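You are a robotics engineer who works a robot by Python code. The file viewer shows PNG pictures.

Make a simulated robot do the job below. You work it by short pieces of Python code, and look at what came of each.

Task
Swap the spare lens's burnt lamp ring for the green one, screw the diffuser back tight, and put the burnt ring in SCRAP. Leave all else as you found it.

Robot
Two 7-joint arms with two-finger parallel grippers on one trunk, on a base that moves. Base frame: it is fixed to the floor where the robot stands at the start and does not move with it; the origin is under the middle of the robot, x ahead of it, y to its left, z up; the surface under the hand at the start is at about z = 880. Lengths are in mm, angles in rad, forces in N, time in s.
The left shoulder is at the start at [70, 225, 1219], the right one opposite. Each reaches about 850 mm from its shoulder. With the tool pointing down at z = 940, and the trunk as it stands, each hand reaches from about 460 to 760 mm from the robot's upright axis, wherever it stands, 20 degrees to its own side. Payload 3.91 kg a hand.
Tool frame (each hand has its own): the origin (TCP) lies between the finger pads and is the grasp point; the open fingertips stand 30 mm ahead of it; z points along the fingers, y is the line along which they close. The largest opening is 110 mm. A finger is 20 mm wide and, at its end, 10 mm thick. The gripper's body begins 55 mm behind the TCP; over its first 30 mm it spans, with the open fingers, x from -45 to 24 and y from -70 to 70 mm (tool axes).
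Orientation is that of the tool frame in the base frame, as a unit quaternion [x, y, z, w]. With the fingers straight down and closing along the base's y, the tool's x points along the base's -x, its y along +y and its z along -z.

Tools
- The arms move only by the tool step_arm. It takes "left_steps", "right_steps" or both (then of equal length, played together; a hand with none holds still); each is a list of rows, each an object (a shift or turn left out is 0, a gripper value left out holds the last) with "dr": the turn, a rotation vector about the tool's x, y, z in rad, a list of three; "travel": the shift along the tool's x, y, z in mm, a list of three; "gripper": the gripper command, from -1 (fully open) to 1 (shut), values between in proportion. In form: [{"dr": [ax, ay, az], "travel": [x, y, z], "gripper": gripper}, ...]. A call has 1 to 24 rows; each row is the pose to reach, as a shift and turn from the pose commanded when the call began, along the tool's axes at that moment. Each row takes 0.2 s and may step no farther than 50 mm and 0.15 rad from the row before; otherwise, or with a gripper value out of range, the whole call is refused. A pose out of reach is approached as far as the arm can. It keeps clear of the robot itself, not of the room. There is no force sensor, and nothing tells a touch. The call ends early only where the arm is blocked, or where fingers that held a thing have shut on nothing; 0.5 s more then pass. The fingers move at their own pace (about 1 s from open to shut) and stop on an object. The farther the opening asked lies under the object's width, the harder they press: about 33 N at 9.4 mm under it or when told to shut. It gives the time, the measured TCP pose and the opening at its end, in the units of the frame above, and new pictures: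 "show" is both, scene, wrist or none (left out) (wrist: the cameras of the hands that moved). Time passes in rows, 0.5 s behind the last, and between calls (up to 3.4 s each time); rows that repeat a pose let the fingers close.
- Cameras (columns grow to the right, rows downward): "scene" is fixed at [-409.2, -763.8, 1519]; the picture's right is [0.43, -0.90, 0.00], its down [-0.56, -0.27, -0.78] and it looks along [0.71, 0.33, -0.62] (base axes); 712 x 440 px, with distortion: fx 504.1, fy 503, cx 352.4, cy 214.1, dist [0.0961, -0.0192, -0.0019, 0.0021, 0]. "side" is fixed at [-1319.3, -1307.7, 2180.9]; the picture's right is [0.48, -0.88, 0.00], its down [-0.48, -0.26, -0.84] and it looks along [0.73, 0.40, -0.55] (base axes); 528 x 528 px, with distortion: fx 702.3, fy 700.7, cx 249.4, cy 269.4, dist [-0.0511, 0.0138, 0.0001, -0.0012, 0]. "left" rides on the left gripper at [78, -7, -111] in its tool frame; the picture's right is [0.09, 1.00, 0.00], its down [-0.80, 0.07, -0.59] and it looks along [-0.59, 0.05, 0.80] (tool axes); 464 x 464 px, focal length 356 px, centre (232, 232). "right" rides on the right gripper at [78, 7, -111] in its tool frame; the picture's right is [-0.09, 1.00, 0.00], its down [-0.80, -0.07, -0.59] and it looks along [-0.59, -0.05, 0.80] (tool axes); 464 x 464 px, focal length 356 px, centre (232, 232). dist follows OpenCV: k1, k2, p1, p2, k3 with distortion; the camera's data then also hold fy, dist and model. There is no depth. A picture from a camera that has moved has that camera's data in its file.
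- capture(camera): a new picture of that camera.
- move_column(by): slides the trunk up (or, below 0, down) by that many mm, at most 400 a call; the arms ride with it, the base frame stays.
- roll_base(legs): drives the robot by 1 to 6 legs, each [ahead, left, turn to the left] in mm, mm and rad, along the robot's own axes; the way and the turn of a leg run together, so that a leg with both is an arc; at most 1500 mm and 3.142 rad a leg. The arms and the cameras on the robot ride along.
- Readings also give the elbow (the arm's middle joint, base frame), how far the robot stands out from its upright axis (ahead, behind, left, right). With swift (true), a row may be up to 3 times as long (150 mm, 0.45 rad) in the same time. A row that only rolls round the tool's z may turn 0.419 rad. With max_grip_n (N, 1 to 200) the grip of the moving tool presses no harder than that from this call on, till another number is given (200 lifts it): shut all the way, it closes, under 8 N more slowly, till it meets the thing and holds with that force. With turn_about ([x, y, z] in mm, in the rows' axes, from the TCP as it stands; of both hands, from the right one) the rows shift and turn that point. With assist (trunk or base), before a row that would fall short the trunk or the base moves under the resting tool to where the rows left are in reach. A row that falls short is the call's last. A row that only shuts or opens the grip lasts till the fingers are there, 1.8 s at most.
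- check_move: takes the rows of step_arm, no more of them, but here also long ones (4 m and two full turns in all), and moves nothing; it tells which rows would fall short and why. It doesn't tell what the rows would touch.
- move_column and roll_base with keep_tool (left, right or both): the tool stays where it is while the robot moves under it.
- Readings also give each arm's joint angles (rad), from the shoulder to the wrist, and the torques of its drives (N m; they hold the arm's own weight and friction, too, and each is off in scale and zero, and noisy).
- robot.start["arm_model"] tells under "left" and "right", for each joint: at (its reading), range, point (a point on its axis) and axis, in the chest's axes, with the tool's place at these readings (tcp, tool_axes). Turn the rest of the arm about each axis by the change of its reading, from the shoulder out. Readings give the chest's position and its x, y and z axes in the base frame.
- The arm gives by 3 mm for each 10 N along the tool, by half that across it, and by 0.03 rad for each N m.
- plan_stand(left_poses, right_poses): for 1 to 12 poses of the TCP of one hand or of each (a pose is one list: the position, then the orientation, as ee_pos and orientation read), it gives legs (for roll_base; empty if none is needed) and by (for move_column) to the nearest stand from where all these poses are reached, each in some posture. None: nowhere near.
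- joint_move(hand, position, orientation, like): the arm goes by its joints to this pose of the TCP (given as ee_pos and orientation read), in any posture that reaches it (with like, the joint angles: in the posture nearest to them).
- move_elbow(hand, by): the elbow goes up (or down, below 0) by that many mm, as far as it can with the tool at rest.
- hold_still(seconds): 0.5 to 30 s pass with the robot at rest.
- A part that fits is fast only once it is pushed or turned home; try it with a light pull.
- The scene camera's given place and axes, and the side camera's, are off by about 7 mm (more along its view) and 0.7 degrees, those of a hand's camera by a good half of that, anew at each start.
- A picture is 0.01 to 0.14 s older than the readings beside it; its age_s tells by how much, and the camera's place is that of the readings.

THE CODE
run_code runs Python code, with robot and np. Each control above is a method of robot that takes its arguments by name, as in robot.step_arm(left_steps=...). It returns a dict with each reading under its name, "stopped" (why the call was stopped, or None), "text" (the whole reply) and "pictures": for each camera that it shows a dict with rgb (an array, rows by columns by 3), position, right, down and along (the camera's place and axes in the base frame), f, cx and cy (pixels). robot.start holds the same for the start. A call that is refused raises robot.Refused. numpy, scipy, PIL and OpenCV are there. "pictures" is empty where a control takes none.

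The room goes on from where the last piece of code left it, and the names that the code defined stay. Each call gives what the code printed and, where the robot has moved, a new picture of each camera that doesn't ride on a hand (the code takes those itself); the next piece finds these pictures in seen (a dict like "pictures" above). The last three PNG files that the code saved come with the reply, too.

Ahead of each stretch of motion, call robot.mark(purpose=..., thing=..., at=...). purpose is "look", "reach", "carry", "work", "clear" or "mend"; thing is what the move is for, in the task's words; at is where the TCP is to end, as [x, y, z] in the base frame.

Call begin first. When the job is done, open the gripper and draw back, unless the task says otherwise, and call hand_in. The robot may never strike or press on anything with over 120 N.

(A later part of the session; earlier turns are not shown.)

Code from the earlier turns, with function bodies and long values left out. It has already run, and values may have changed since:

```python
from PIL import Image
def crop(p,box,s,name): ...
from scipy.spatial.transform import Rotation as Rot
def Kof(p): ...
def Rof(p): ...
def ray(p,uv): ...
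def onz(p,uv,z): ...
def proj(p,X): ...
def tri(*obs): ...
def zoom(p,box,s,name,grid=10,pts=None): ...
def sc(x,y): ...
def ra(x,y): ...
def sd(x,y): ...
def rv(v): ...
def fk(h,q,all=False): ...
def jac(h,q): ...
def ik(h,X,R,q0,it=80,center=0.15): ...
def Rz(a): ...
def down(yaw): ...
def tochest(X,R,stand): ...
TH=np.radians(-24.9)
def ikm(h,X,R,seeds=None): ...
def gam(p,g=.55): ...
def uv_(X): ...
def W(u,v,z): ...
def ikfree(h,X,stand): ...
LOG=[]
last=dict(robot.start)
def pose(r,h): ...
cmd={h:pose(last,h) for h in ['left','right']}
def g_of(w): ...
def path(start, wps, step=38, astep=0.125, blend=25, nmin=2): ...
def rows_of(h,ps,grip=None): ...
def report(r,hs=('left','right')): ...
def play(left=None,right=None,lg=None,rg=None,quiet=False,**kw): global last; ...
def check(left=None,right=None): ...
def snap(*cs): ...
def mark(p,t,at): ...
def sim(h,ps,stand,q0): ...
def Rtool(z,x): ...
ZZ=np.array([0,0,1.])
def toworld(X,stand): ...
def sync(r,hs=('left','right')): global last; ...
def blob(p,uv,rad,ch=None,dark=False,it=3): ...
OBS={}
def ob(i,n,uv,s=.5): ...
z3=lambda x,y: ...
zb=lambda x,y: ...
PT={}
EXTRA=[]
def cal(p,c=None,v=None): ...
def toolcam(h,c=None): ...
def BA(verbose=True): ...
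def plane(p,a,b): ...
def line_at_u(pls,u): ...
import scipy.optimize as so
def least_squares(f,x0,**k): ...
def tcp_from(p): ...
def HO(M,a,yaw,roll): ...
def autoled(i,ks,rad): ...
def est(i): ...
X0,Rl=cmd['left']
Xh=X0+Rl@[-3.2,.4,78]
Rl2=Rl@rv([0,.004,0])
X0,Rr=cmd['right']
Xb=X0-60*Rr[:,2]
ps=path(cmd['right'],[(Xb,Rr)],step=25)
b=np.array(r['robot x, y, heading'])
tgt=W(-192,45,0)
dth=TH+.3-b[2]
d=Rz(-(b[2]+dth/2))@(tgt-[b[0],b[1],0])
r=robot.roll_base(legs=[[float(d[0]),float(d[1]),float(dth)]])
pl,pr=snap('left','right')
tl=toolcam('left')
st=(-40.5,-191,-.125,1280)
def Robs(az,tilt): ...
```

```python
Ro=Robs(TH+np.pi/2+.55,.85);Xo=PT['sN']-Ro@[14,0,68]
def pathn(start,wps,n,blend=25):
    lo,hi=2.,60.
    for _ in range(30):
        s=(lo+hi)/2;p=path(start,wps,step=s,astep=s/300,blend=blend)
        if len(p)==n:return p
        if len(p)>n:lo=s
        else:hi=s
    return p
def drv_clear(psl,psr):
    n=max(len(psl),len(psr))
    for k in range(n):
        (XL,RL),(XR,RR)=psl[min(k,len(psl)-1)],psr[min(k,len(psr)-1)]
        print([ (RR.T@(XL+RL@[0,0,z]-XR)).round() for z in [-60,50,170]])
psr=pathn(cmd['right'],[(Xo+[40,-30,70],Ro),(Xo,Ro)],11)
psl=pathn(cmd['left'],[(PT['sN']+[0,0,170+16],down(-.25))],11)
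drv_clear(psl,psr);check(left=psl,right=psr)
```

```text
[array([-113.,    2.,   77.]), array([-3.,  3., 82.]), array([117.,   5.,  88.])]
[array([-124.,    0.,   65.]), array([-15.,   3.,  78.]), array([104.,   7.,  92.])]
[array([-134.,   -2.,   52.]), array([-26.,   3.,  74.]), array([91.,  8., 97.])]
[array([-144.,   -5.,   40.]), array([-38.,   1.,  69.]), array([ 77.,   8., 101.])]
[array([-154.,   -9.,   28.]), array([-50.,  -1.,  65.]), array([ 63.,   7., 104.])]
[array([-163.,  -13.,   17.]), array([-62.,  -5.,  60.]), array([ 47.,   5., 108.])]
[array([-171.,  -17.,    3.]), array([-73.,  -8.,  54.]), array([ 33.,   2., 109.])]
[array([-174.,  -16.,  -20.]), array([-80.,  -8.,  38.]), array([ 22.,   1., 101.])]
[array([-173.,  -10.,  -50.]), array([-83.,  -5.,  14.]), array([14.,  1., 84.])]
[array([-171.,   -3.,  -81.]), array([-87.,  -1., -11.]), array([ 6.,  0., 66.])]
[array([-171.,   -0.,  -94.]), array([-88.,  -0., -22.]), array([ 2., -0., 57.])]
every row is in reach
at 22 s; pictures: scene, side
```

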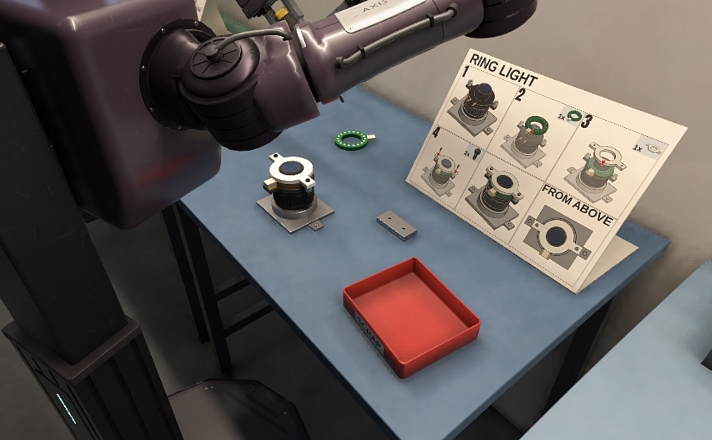

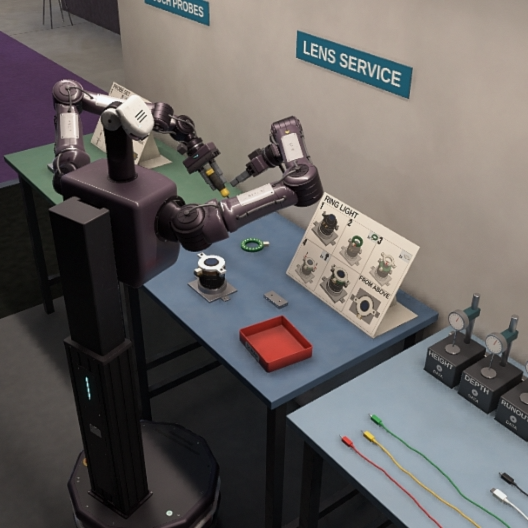

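```python
mark('carry','screwdriver',psl[-1][0])
play(left=psl,right=psr,rg=104)
pl,pr,ps_=snap('left','right','scene')
zoom(pl,(0,0,464,300),3,'b.png',grid=20);zoom(pr,(0,0,464,300),3,'c.png',grid=20)
```

```text
left [ 257.7 -347.4 1168.7] dev [1.2 0.3 0.9] [-0.004 -0.003  0.001] open 30.2 q [ 2.65 -0.12 -1.95  1.86 -0.67  0.86 -2.65]
right [ 262.  -390.2 1037.6] dev [ 0.6 -1.   0.4] [ 0.002  0.003 -0.005] open 104.0 q [ 1.7   1.42 -1.91  2.25 -0.89  0.58  0.7 ]
  t 24.8 stopped None chest [-37.2, -194.5, 1279.4]
ids [('left', 20), ('right', 21), ('scene', 22)]
at 25 s; pictures: scene, side, b.png, c.png
```

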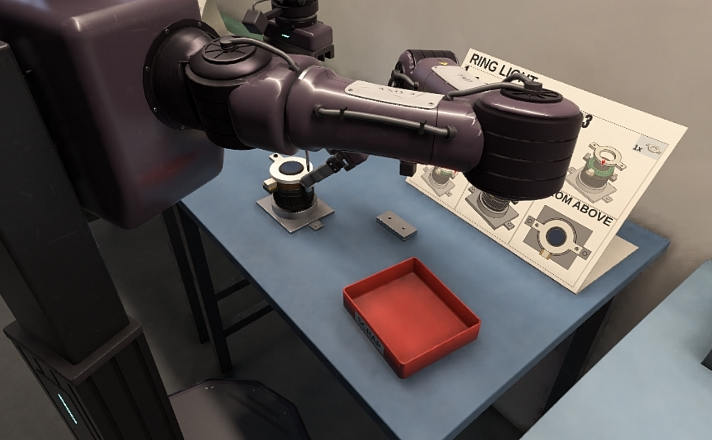

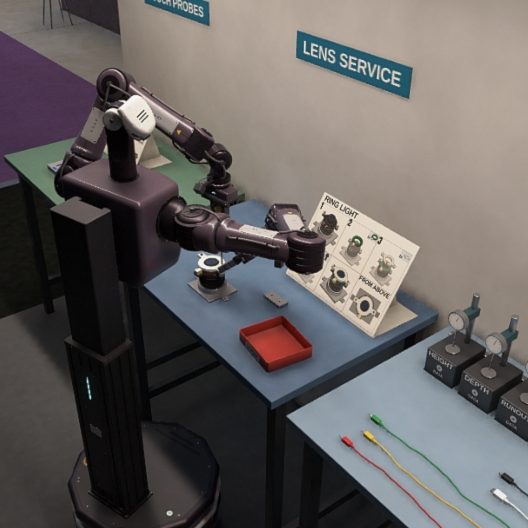

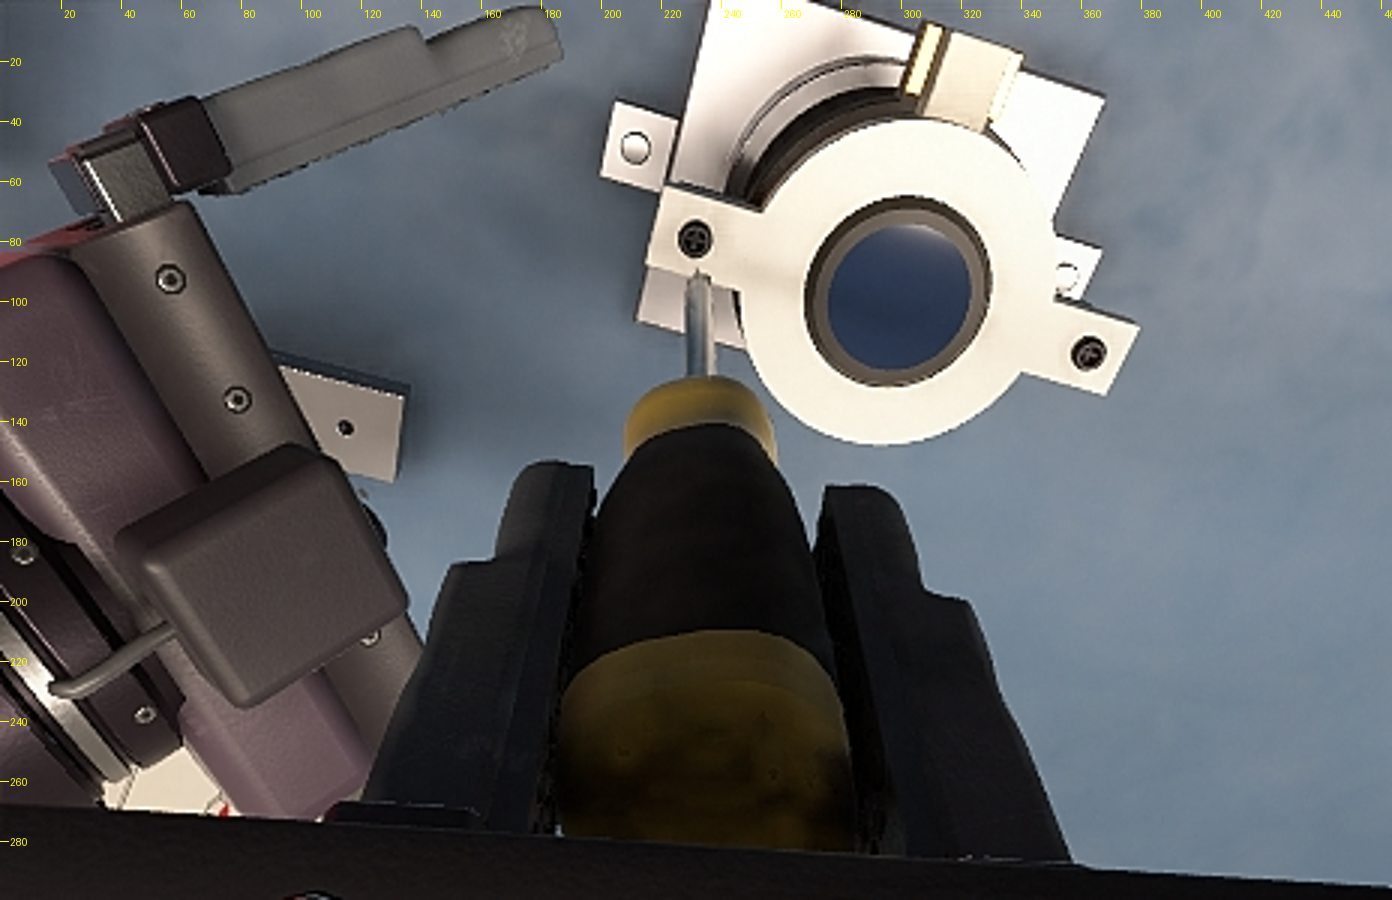

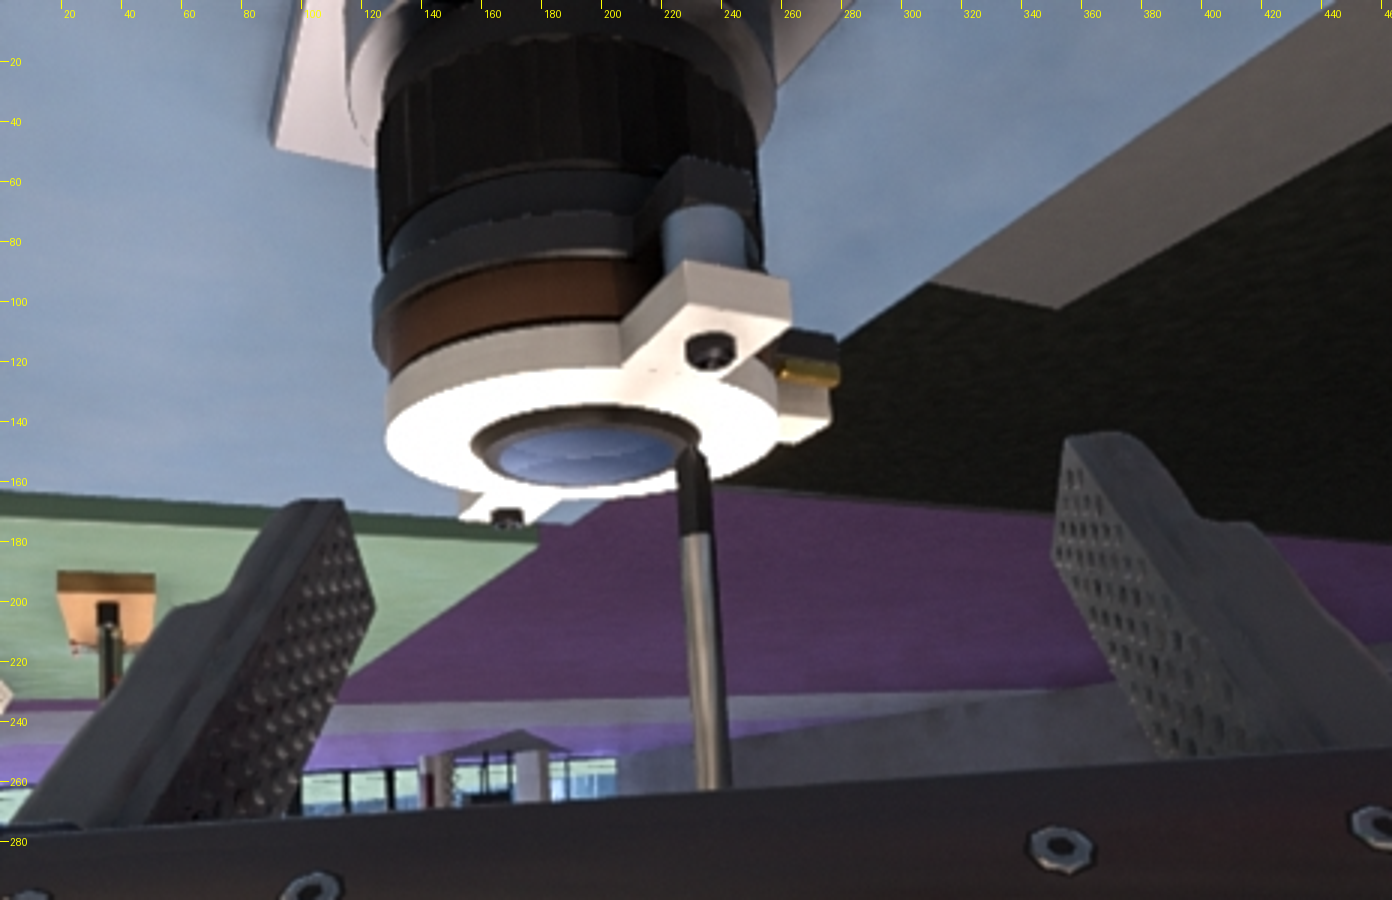

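```python
zoom(gam(LOG[20],.6),(195,25,275,115),13,'a.png');zoom(gam(LOG[21],.6),(145,75,290,190),9,'b.png');zoom(gam(LOG[20],.6),(325,70,395,140),13,'c.png')
```

```text
at 25 s; pictures: a.png, b.png, c.png
```

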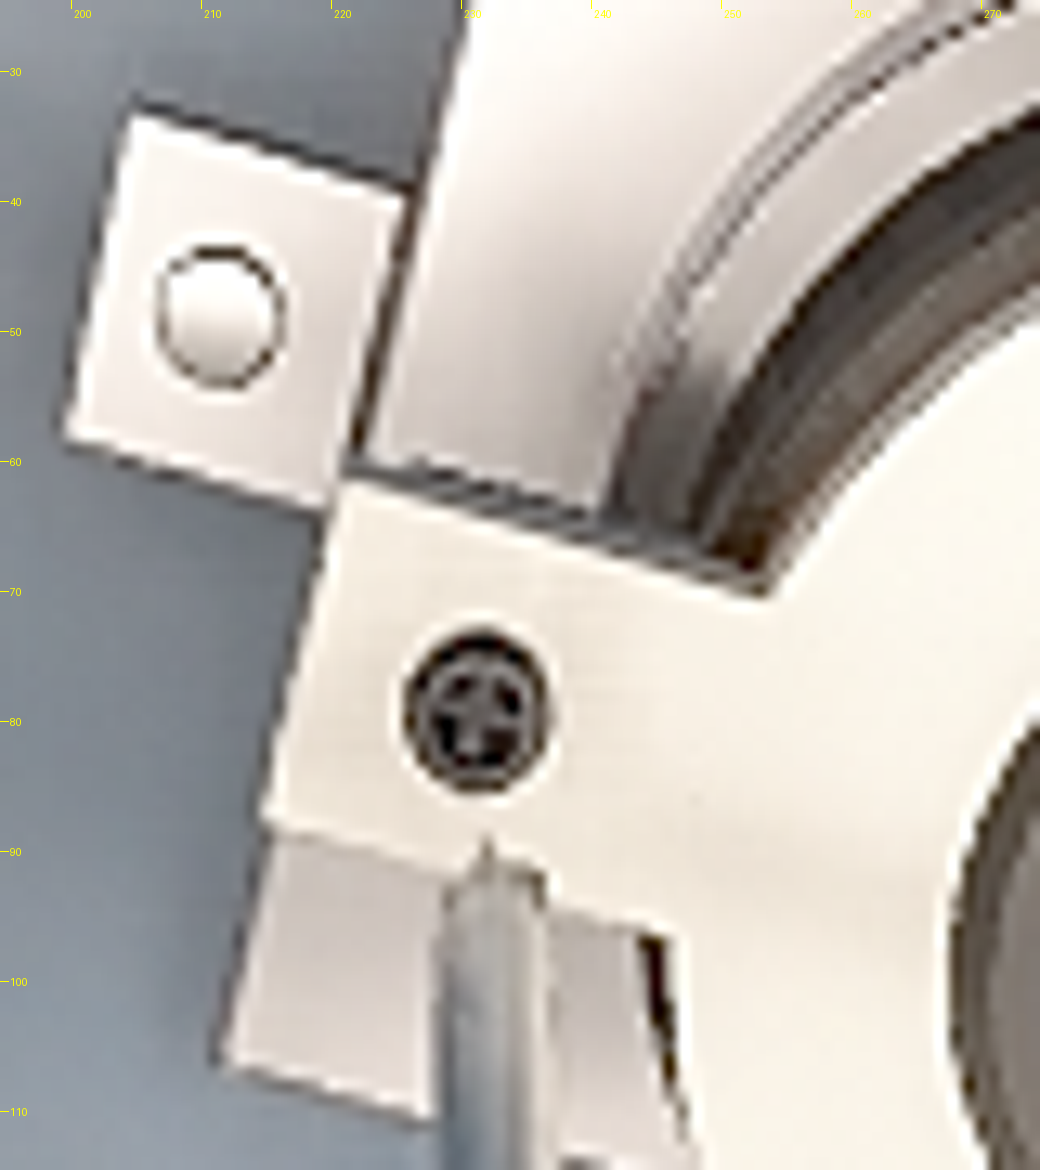

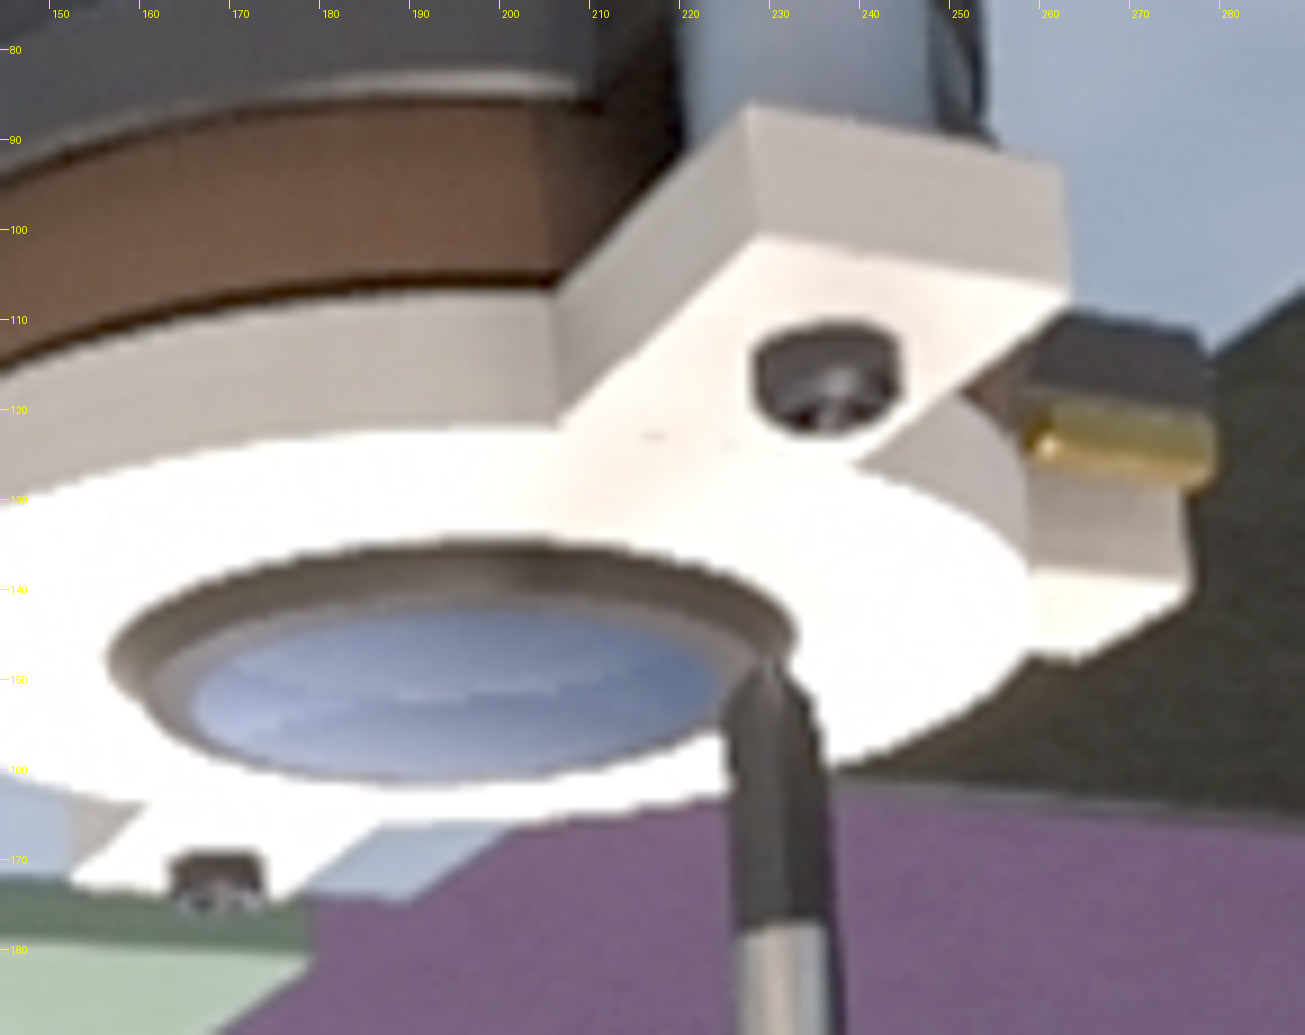

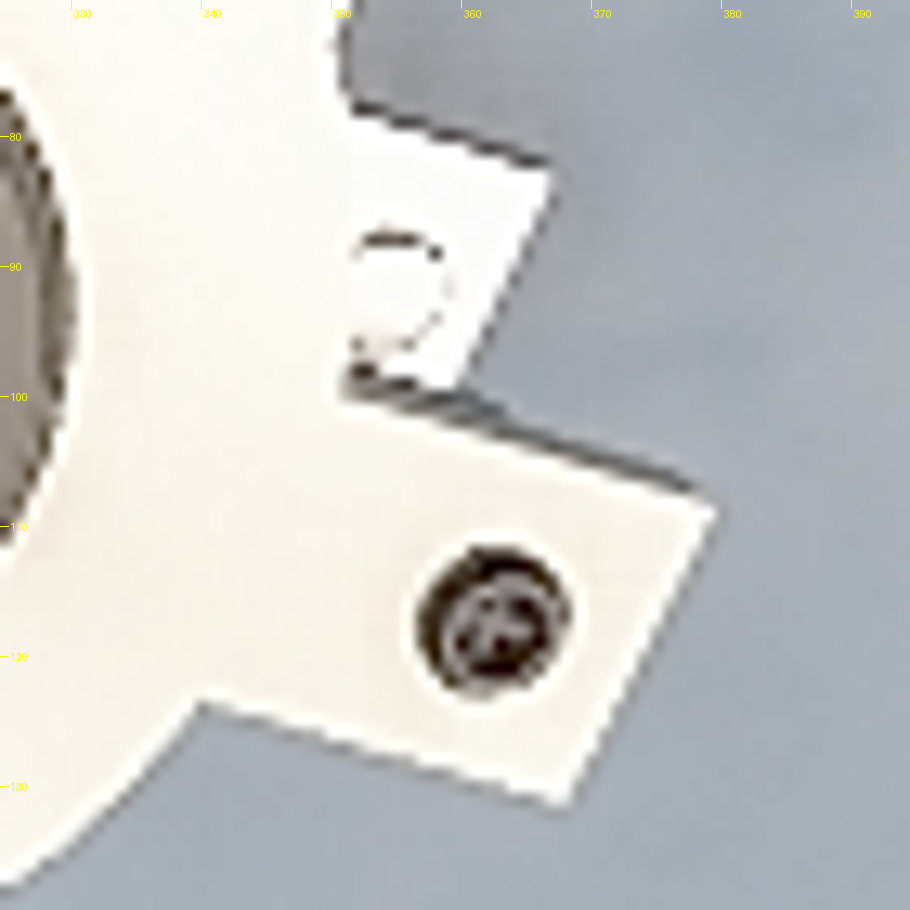

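```python
for n,a,b,c in [('eNof',(220.8,61.4),(263.6,107),ra(349,267)),('eNob',(214.6,87.8),(228.8,100.3),ra(281,430)),('eNif',(253.6,70.6),(239.5,126.3),ra(540,350)),('eNib',(245.5,96.3),(206.5,122.3),ra(462,507)),
 ('eFof',(379.8,108.6),(175.5,174.9),ra(1247,650)),('eFob',(368,131.5),(152,172.7),ra(1149,784)),('eFif',(350.5,100.2),None,ra(1089,580)),('eFib',(340,123.3),None,ra(993,722))]:
    ob(20,n,a,.4);ob(3,n,c,.4)
    if b:ob(21,n,b,.5)
ob(20,'sN',(231.2,79.8),.3);ob(21,'sN',(236.3,120.5),.4);ob(20,'sF',(362.9,117.8),.3);ob(21,'sF',(168.6,174.7),.4)
ob(3,'sN',ra(401,391),.5);ob(3,'sF',ra(1140,696),.5)
ob(20,'tip20',(232,89.3),.5);ob(21,'tip20',(230.2,146.3),.5)
ob(20,'boltN',(211.4,49),.5);ob(20,'plateNB',(211.5,106.7),.5);ob(20,'h1',z3(346,428),.4);ob(21,'plateFB',z3(276,148),.6);ob(18,'plateFB',z3(1323,276),.6);ob(18,'cardBL',z3(747,374),.8)
ob(20,'plateFF',z3(1105,97),.5);ob(3,'plateFF',ra(1121,196),.5);ob(0,'plateFF',sc(97,672),.5)
EXTRA.append(lambda P:(lambda z:(z-z.mean())/.15)(np.array([P[n][2] for n in P if n[:2] in('eN','eF')])))
EXTRA.append(lambda P:(lambda z:(z-z.mean())/.15)(np.array([P[n][2] for n in P if n[:5]=='plate'])))
BA()
XL,RL=est(20);print('tip in left',RL.T@(PT['tip20']-XL),'offset',PT['sN']-PT['tip20'],'tool z',RL[:,2])
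```

```text
rms 0.4800872500062832 ft [ 9.582 30.184  0.777]
scene [-1.663 -2.46  -8.296] [ 0.054 -4.255  0.597]
side [ 0.301 -0.763  4.319] [2.751 1.345 3.329]
left [-0.649  2.446  8.554] [ 3.689 -3.014  3.48 ]
right [-0.973  5.028 -0.374] [0.933 0.951 0.46 ]
3 [-0.445 -0.354 -0.253] [-0.914  0.315  1.335]
4 [-0.131  0.032  0.25 ] [0.384 0.191 0.254]
5 [ 0.188  0.181 -0.143] [ 0.54  -0.233  0.354]
7 [-0.205  0.018 -0.02 ] [ 0.063  0.428 -0.011]
11 [ 0.404  0.22  -0.151] [ 1.034 -1.114  0.427]
18 [-0.351 -0.241  0.153] [-1.05   0.907 -0.746]
20 [0.171 0.014 0.207] [ 0.139  0.209 -1.338]
21 [ 0.369  0.114 -0.078] [-0.561 -0.232 -0.22 ]
boltN [ 245.958 -367.158  885.273] [-229.471  377.681  885.273]
cardBL [ 464.958 -471.488  885.464] [-231.896  620.251  885.464]
eFib [ 304.753 -264.51   980.068] [-111.611  387.792  980.068]
eFif [ 286.695 -256.181  980.084] [-111.658  367.906  980.084]
eFob [ 315.693 -240.914  980.05 ] [-85.602 387.781 980.05 ]
eFof [ 297.722 -232.536  980.111] [-85.568 367.953 980.111]
eNib [ 269.978 -339.309  980.131] [-194.098  387.744  980.131]
eNif [ 251.879 -330.785  980.077] [-193.987  367.738  980.077]
eNob [ 259.012 -362.807  979.974] [-220.028  387.69   979.974]
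eNof [ 241.124 -354.588  980.049] [-220.105  368.004  980.049]
h1 [ 319.461 -492.673  893.278] [-312.372  497.198  893.278]
h2 [ 302.59  -528.895  893.277] [-352.33   497.146  893.277]
led0 [ 583.929 -317.883  892.794] [-42.479 663.489 892.794]
led9 [ 555.501 -257.518  892.783] [  0.305 612.288 892.783]
plateFB [ 352.718 -263.852  887.961] [-90.819 431.022 887.961]
plateFF [ 256.352 -217.321  887.943] [-89.186 324.022 887.943]
plateNB [ 300.061 -378.334  887.945] [-216.829  431.461  887.945]
sF [ 301.661 -247.082  983.814] [-97.104 377.65  983.814]
sN [ 254.705 -348.564  983.822] [-208.923  377.787  983.822]
tip20 [ 258.611 -348.5    997.2  ] [-207.221  381.302  997.2  ]
tip in left [ -0.479  -0.921 171.99 ] offset [ -3.905  -0.064 -13.378] tool z [ 0.004 -0.003 -1.   ]
at 25 s; pictures: none, as the robot has not moved
```

```python
TIP=np.array([-.5,-.9,172.])
def tipcmd(): return cmd['left'][0]+cmd['left'][1]@TIP
YAW=-.25
def LP(tip,yaw): R=down(yaw);return (np.array(tip)-R@TIP,R)
def look2(s='sN',w=36,name='a.png',g=.6):
    pl,pr=snap('left','right')
    a=gam(pl,g)[90-w:90+w,232-w:232+w]
    u,v=proj(cal(pr),PT[s])[0].round().astype(int);v=max(v,w)
    b=gam(pr,g)[v-w:v+w,u-w:u+w]
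    zoom(gam(pl,g),(232-w,90-w,232+w,90+w),10,'_l.png');zoom(gam(pr,g),(u-w,v-w,u+w,v+w),10,'_r.png')
    im=np.concatenate([np.array(Image.open('_l.png')),np.array(Image.open('_r.png'))],1)
    import os;os.remove('_l.png');os.remove('_r.png')
    Image.fromarray(im).save(name)
    X,R=tcp_from(pl);print('tip by cam pose',X+R@TIP,'cmd',tipcmd(),'z',R[:,2]);return pl,pr
t0=tipcmd();TN=t0+[-3.9,-.06,-13.4];print(t0,TN)
ps=path(cmd['left'],[LP(TN+[0,0,1.5],TH)],nmin=3)
mark('reach','near screw',ps[-1][0]);play(left=ps);YAW=TH
pl,pr=look2()
```

```text
[ 256.796 -348.653  995.755] [ 252.896 -348.713  982.355]
left [ 256.  -346.3 1155.7] dev [ 3.2  1.4 -0.2] [ 0.     0.    -0.001] open 30.2 q [ 2.66 -0.14 -1.98  1.88 -0.61  0.84 -2.79]
  t 26.5 stopped None chest [-37.3, -194.8, 1279.4]
ids [('left', 23), ('right', 24)]
tip by cam pose [ 254.562 -348.801  984.939] cmd [ 252.896 -348.713  983.855] z [-0.004 -0.    -1.   ]
at 27 s; pictures: scene, side, a.png
```

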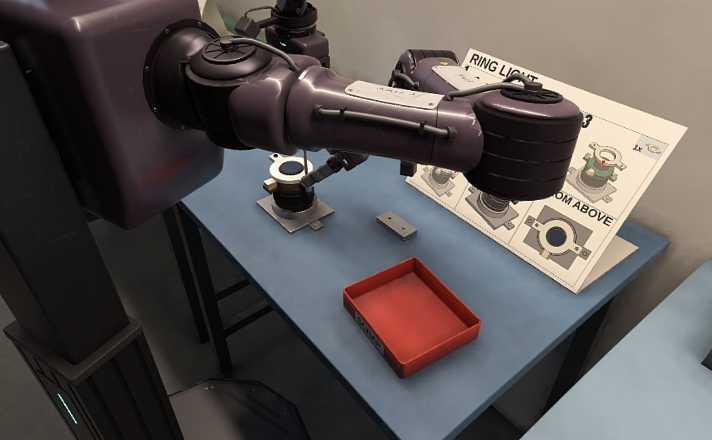

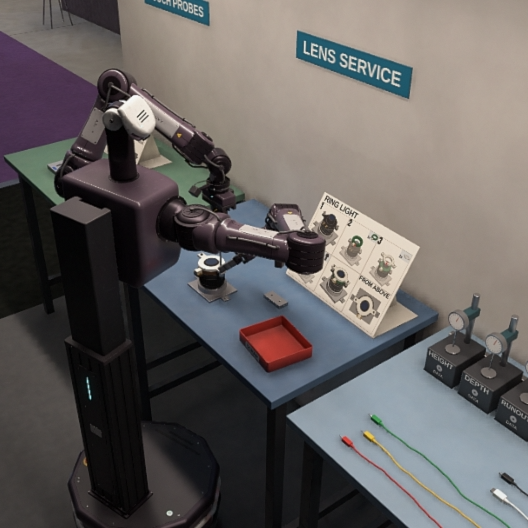

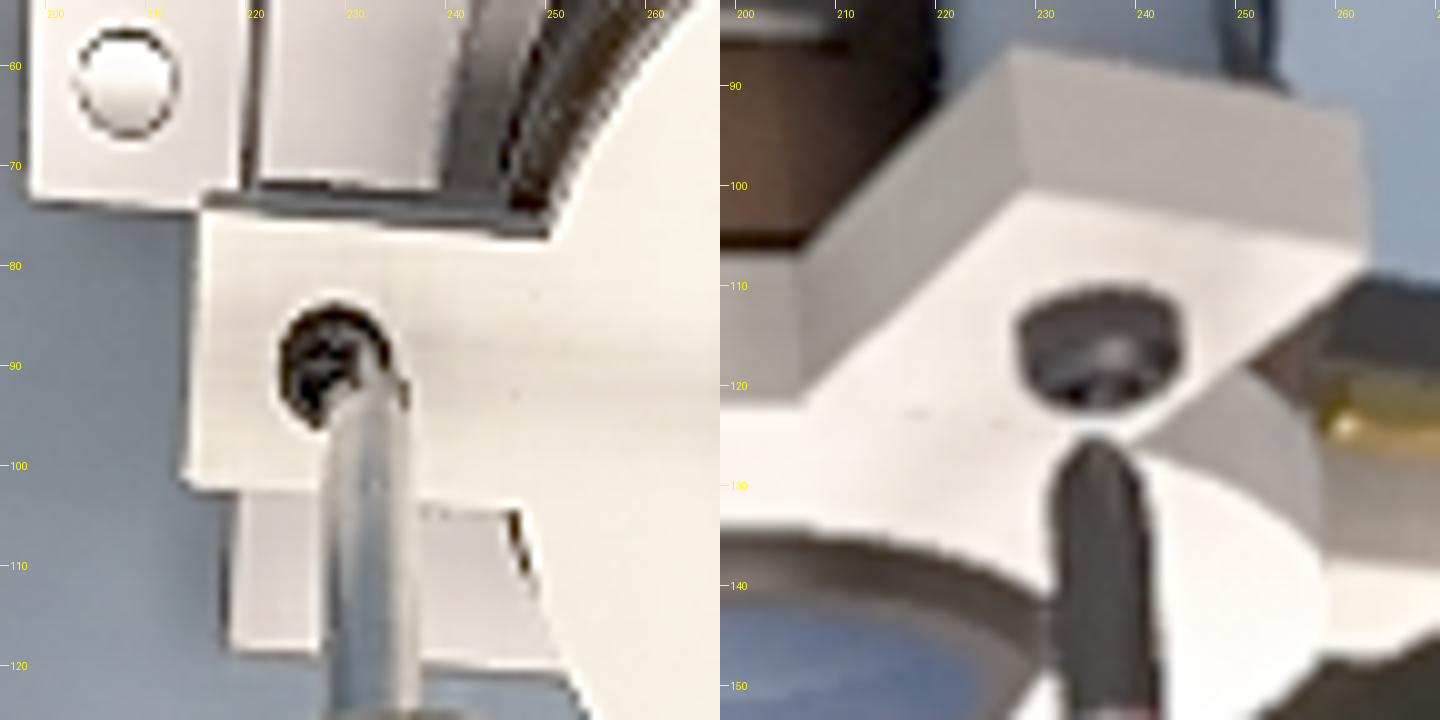

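```python
pl,pr=look2()
def offs(pl,suv,pr,tuv,s='sN',suvr=None):
    # screw minus tip (base axes) from the left picture's screw pixel and the right picture's tip pixel
    X,R=tcp_from(pl);tl=toolcam('left');cr=cal(pr)
    s0=proj(cr,PT[s])[0];sr=np.array(suvr if suvr is not None else OBS[21,s][0])
    f=lambda d:np.r_[proj(tl,TIP+R.T@d)[0]-proj(tl,TIP)[0]-(np.array(suv)-TIPUV),proj(cr,PT[s]-d)[0]-s0-(np.array(tuv)-sr)]
    r=so.least_squares(f,np.zeros(3));print('screw-tip',r.x,'res',r.fun);return r.x
TIPUV=np.array([232,89.3])
d=offs(LOG[23],(228.9,90.9),LOG[24],(236,124.8))
print(proj(cal(23),[PT[n] for n in ['sN','eNof','eNob','boltN','plateNB']]))
print(proj(cal(25),[PT[n] for n in ['sN','eNof','eNob','boltN','plateNB']]))
for i in [20,23]:
    rd=LOG[i]['read'];X,R=fk('left',rd['left_joint angles']);A=np.array(rd['chest axes']).T
    print(A@(X+R@TIP)+rd['chest position'],rd['left_joint angles'])
```

```text
ids [('left', 25), ('right', 26)]
tip by cam pose [ 254.562 -348.801  984.939] cmd [ 252.896 -348.713  983.855] z [-0.004 -0.    -1.   ]
screw-tip [ 0.145 -2.772 -1.099] res [-0.292 -0.478  0.391 -0.118]
[[232.57   89.458]
 [218.656  73.069]
 [217.206 100.191]
 [211.571  60.548]
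 [220.899 117.561]]
[[232.57   89.458]
 [218.656  73.069]
 [217.206 100.191]
 [211.571  60.548]
 [220.899 117.561]]
[ 256.663 -346.44   997.303] [2.651, -0.119, -1.95, 1.855, -0.668, 0.862, -2.646]
[ 252.369 -344.411  984.436] [2.656, -0.136, -1.976, 1.876, -0.611, 0.843, -2.794]
at 27 s; pictures: a.png
```

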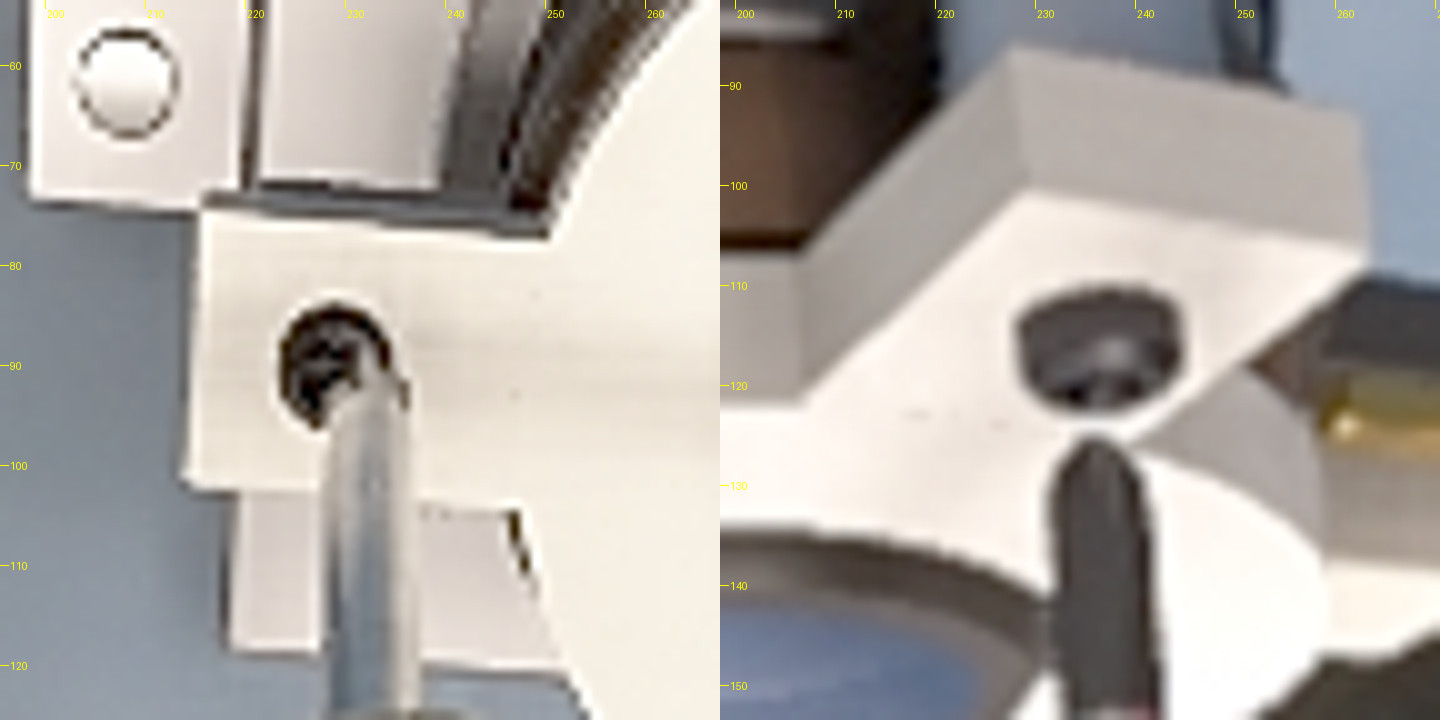

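```python
TN=tipcmd()+d
ps=[LP(TN+[0,0,1.1],YAW),LP(TN+[0,0,0],YAW)]
play(left=ps)
pl,pr=look2()
```

```text
left [ 255.3 -348.7 1154.5] dev [ 2.3  1.8 -0.3] [ 0.     0.    -0.001] open 30.2 q [ 2.65 -0.14 -1.98  1.87 -0.61  0.84 -2.79]
  t 27.4 stopped None chest [-37.4, -194.7, 1279.4]
ids [('left', 27), ('right', 28)]
tip by cam pose [ 256.375 -350.359  983.548] cmd [ 253.041 -351.486  982.756] z [-0.002  0.001 -1.   ]
at 27 s; pictures: scene, side, a.png
```

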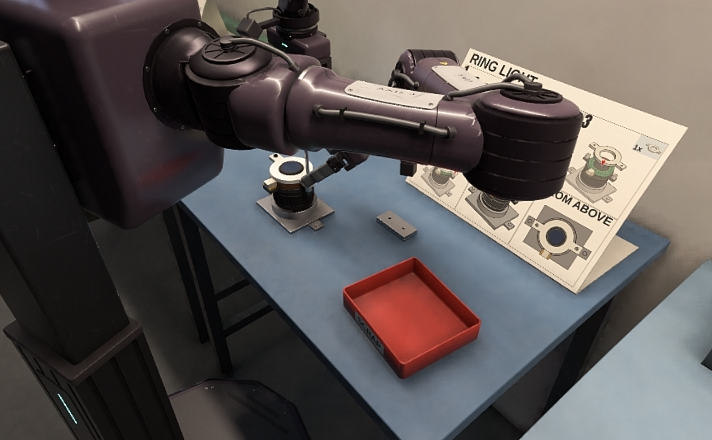

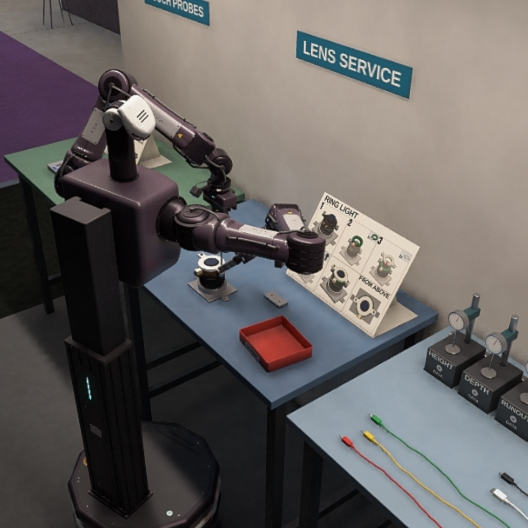

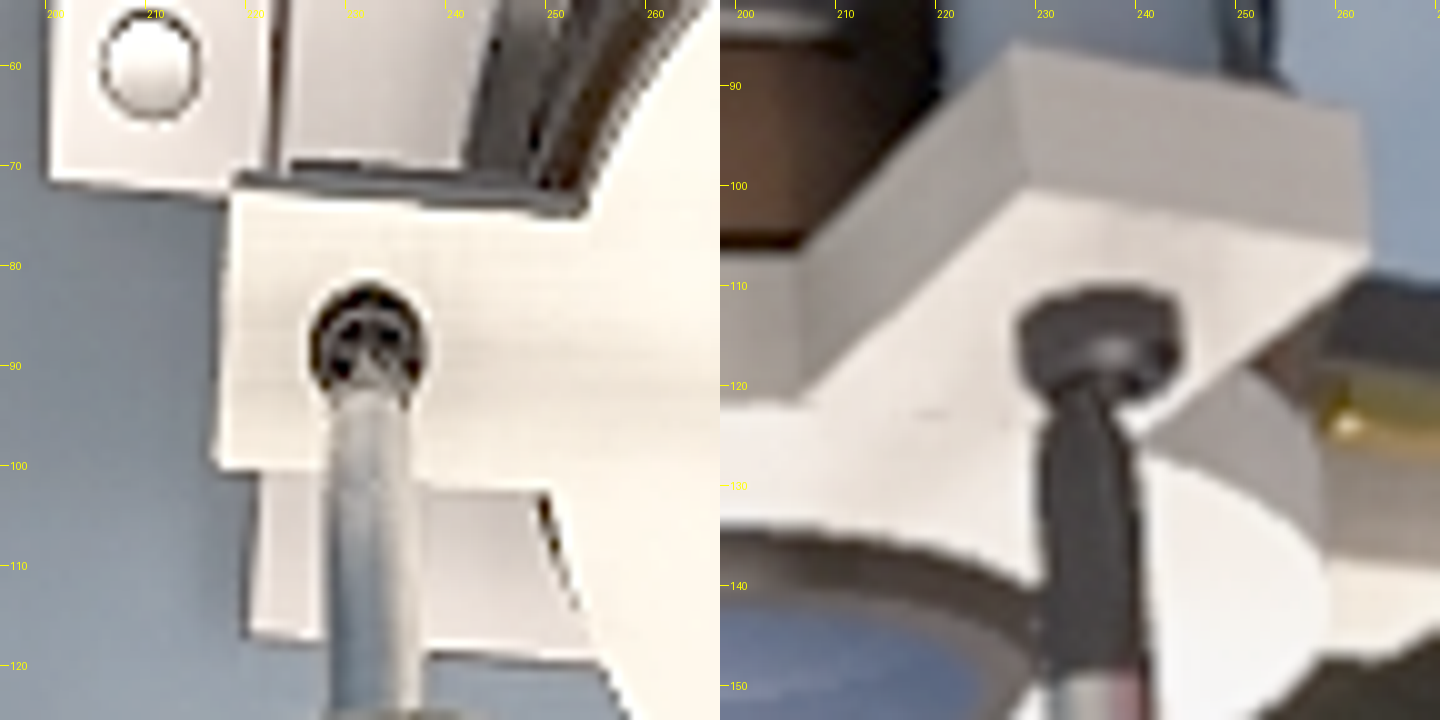

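```python
d=offs(pl,(232.2,88.9),pr,(234.8,120.6))
TN=TN+[-.7,0,0]
ps=[LP(TN+[0,0,-1],YAW),LP(TN+[0,0,-3],YAW),LP(TN+[0,0,-5],YAW)]
print(last['left_joint torques'])
mark('work','near screw',ps[-1][0]);play(left=ps)
print(last['left_joint torques'])
pl,pr=look2()
```

```text
screw-tip [-0.592  0.153 -0.031] res [-0.281 -0.46   0.373 -0.113]
[9.91, 5.56, 4.62, -5.75, 0.12, 0.19, -0.07]
left [ 255.4 -349.7 1152.9] dev [3.1 0.8 3.1] [ 0.     0.002 -0.001] open 30.2 q [ 2.65 -0.15 -1.98  1.87 -0.61  0.84 -2.79]
  t 28.1 stopped None chest [-36.9, -195.4, 1279.3]
[8.03, 4.08, 3.66, -4.74, 0.08, 0.03, -0.07]
ids [('left', 29), ('right', 30)]
tip by cam pose [ 254.983 -349.594  981.241] cmd [ 252.341 -351.486  977.756] z [-0.002  0.001 -1.   ]
at 28 s; pictures: scene, side, a.png
```

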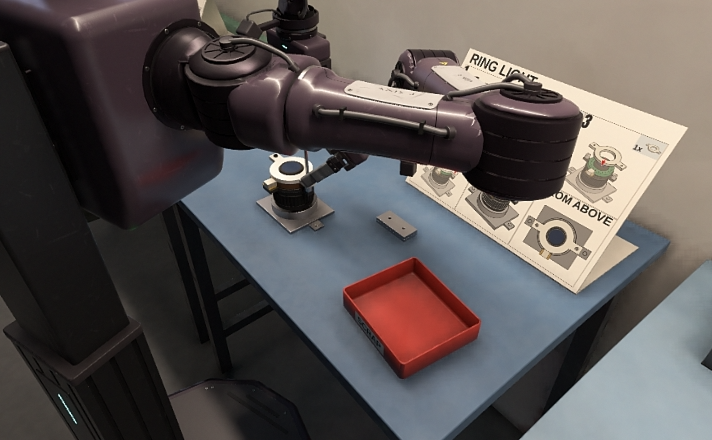

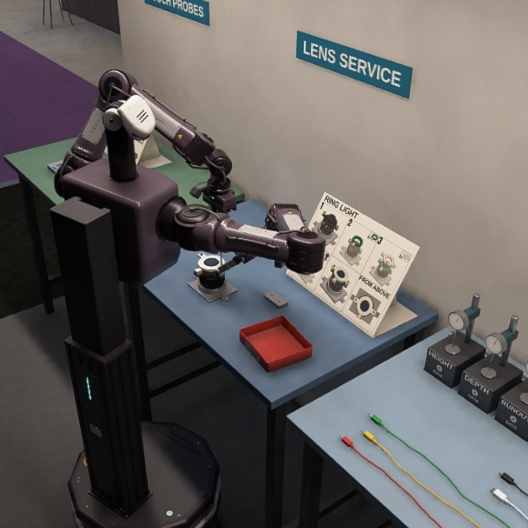

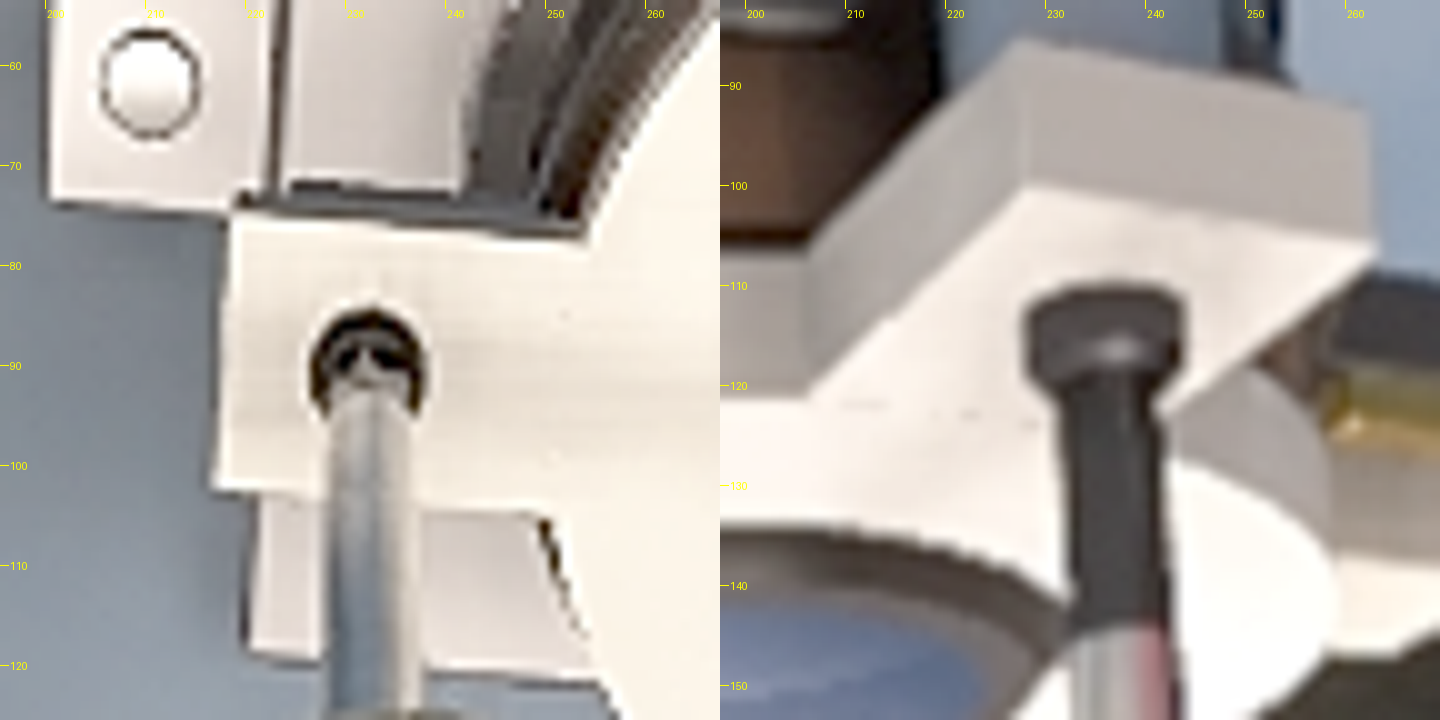

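```python
def wrench(h,rd,ref):
    J,_,_=jac(h,rd[h+'_joint angles']);J[:3]/=1000
    dt=np.array(rd[h+'_joint torques'])-np.array(ref[h+'_joint torques'])
    F=np.linalg.lstsq(J[:3,:4].T,-dt[:4],rcond=None)[0];return np.array(rd['chest axes']).T@F,dt[4:]
REF=LOG[27]['read'];print(wrench('left',last,REF))
def turn(tip0,tip1,y0,y1,da=.35):
    n=int(np.ceil(abs(y1-y0)/da));return [LP(np.array(tip0)+(np.array(tip1)-tip0)*k/n,y0+(y1-y0)*k/n) for k in range(1,n+1)]
def rows_of(h,ps,grip=None):
    X0,Rr=cmd[h];rows=[];prev=np.zeros(3)
    for i,(X,R) in enumerate(ps):
        v=Rot.from_matrix(Rr.T@R).as_rotvec();a=np.linalg.norm(v)
        if a>1e-6:
            v2=v*(1-2*np.pi/a)
            if np.linalg.norm(v2-prev)<np.linalg.norm(v-prev):v=v2
        prev=v
        d={'travel':[round(float(a),3) for a in Rr.T@(X-X0)],'dr':[round(float(a),6) for a in v]}
        if grip is not None:
            g=grip[i] if hasattr(grip,'__len__') else grip
            if g is not None: d['gripper']=g_of(g)
        rows.append(d)
    return rows
ps=[LP(TN+[0,0,-6],YAW+.05)]+turn(TN+[0,0,-6],TN+[0,0,-6],YAW+.05,YAW+np.pi/2,.26)
try:
    play(left=ps);YAW+=np.pi/2
    print(wrench('left',last,REF))
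    pl,pr=look2()
except robot.Refused as e: print(e)
```

```text
(array([-1.418,  1.736,  6.941]), array([-0.04, -0.16,  0.  ]))
left [ 253.6 -349.8 1151.9] dev [2.3 1.8 3.1] [ 0.001 -0.002 -0.005] open 30.2 q [ 2.43 -0.11 -1.8   1.82 -1.    0.73 -1.4 ]
  t 29.9 stopped None chest [-36.6, -195.5, 1279.2]
(array([ 5.658, -1.442,  2.153]), array([-0.32,  0.11,  0.1 ]))
ids [('left', 31), ('right', 32)]
tip by cam pose [ 254.964 -350.87   979.017] cmd [ 252.341 -351.486  976.756] z [-0.001  0.002 -1.   ]
at 30 s; pictures: scene, side, a.png
```

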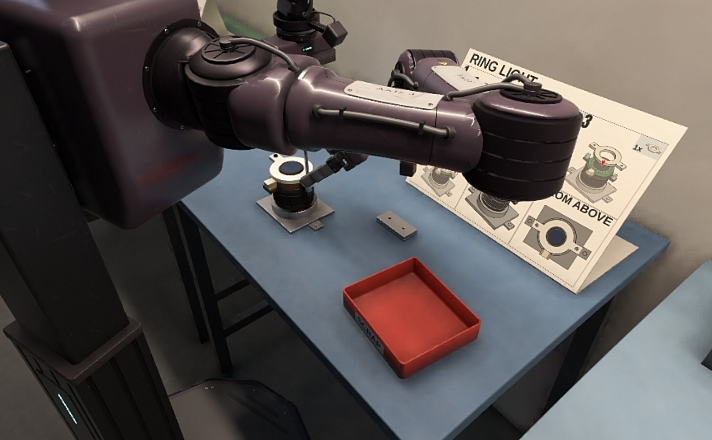

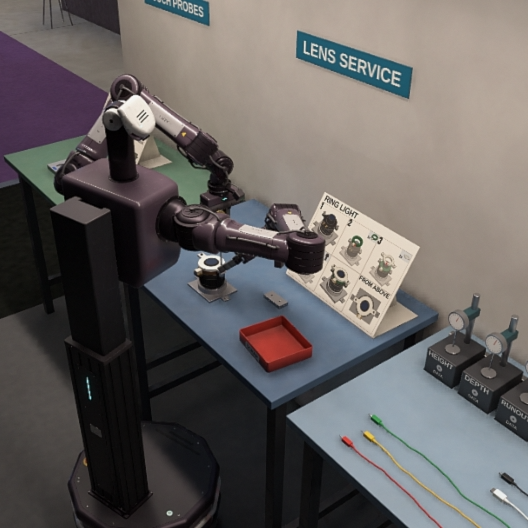

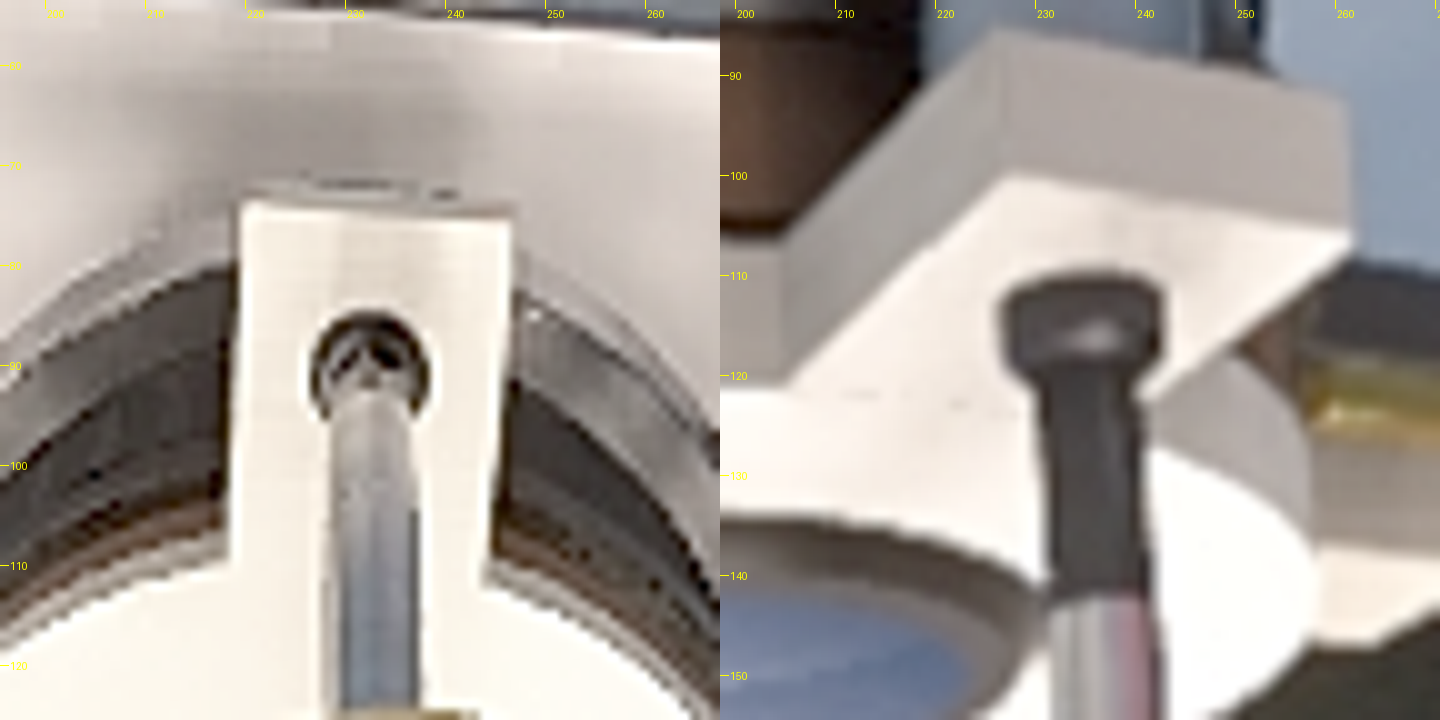

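```python
play(left=turn(TN+[0,0,-6],TN+[0,0,-6],YAW,YAW+3.8));YAW+=3.8
print(wrench('left',last,REF))
pl,pr=look2()
```

```text
left [ 255.1 -350.  1151.7] dev [2.  0.8 2.9] [0.004 0.005 0.004] open 30.2 q [ 2.27 -0.09 -1.68  1.78 -1.23  0.64  2.3 ]
  t 32.7 stopped None chest [-36.7, -195.0, 1279.8]
(array([ 9.462, -3.685, -0.74 ]), array([ 0.04, -0.35,  0.06]))
ids [('left', 33), ('right', 34)]
tip by cam pose [ 253.626 -351.276  980.507] cmd [ 252.341 -351.486  976.756] z [-0.003  0.003 -1.   ]
at 33 s; pictures: scene, side, a.png
```

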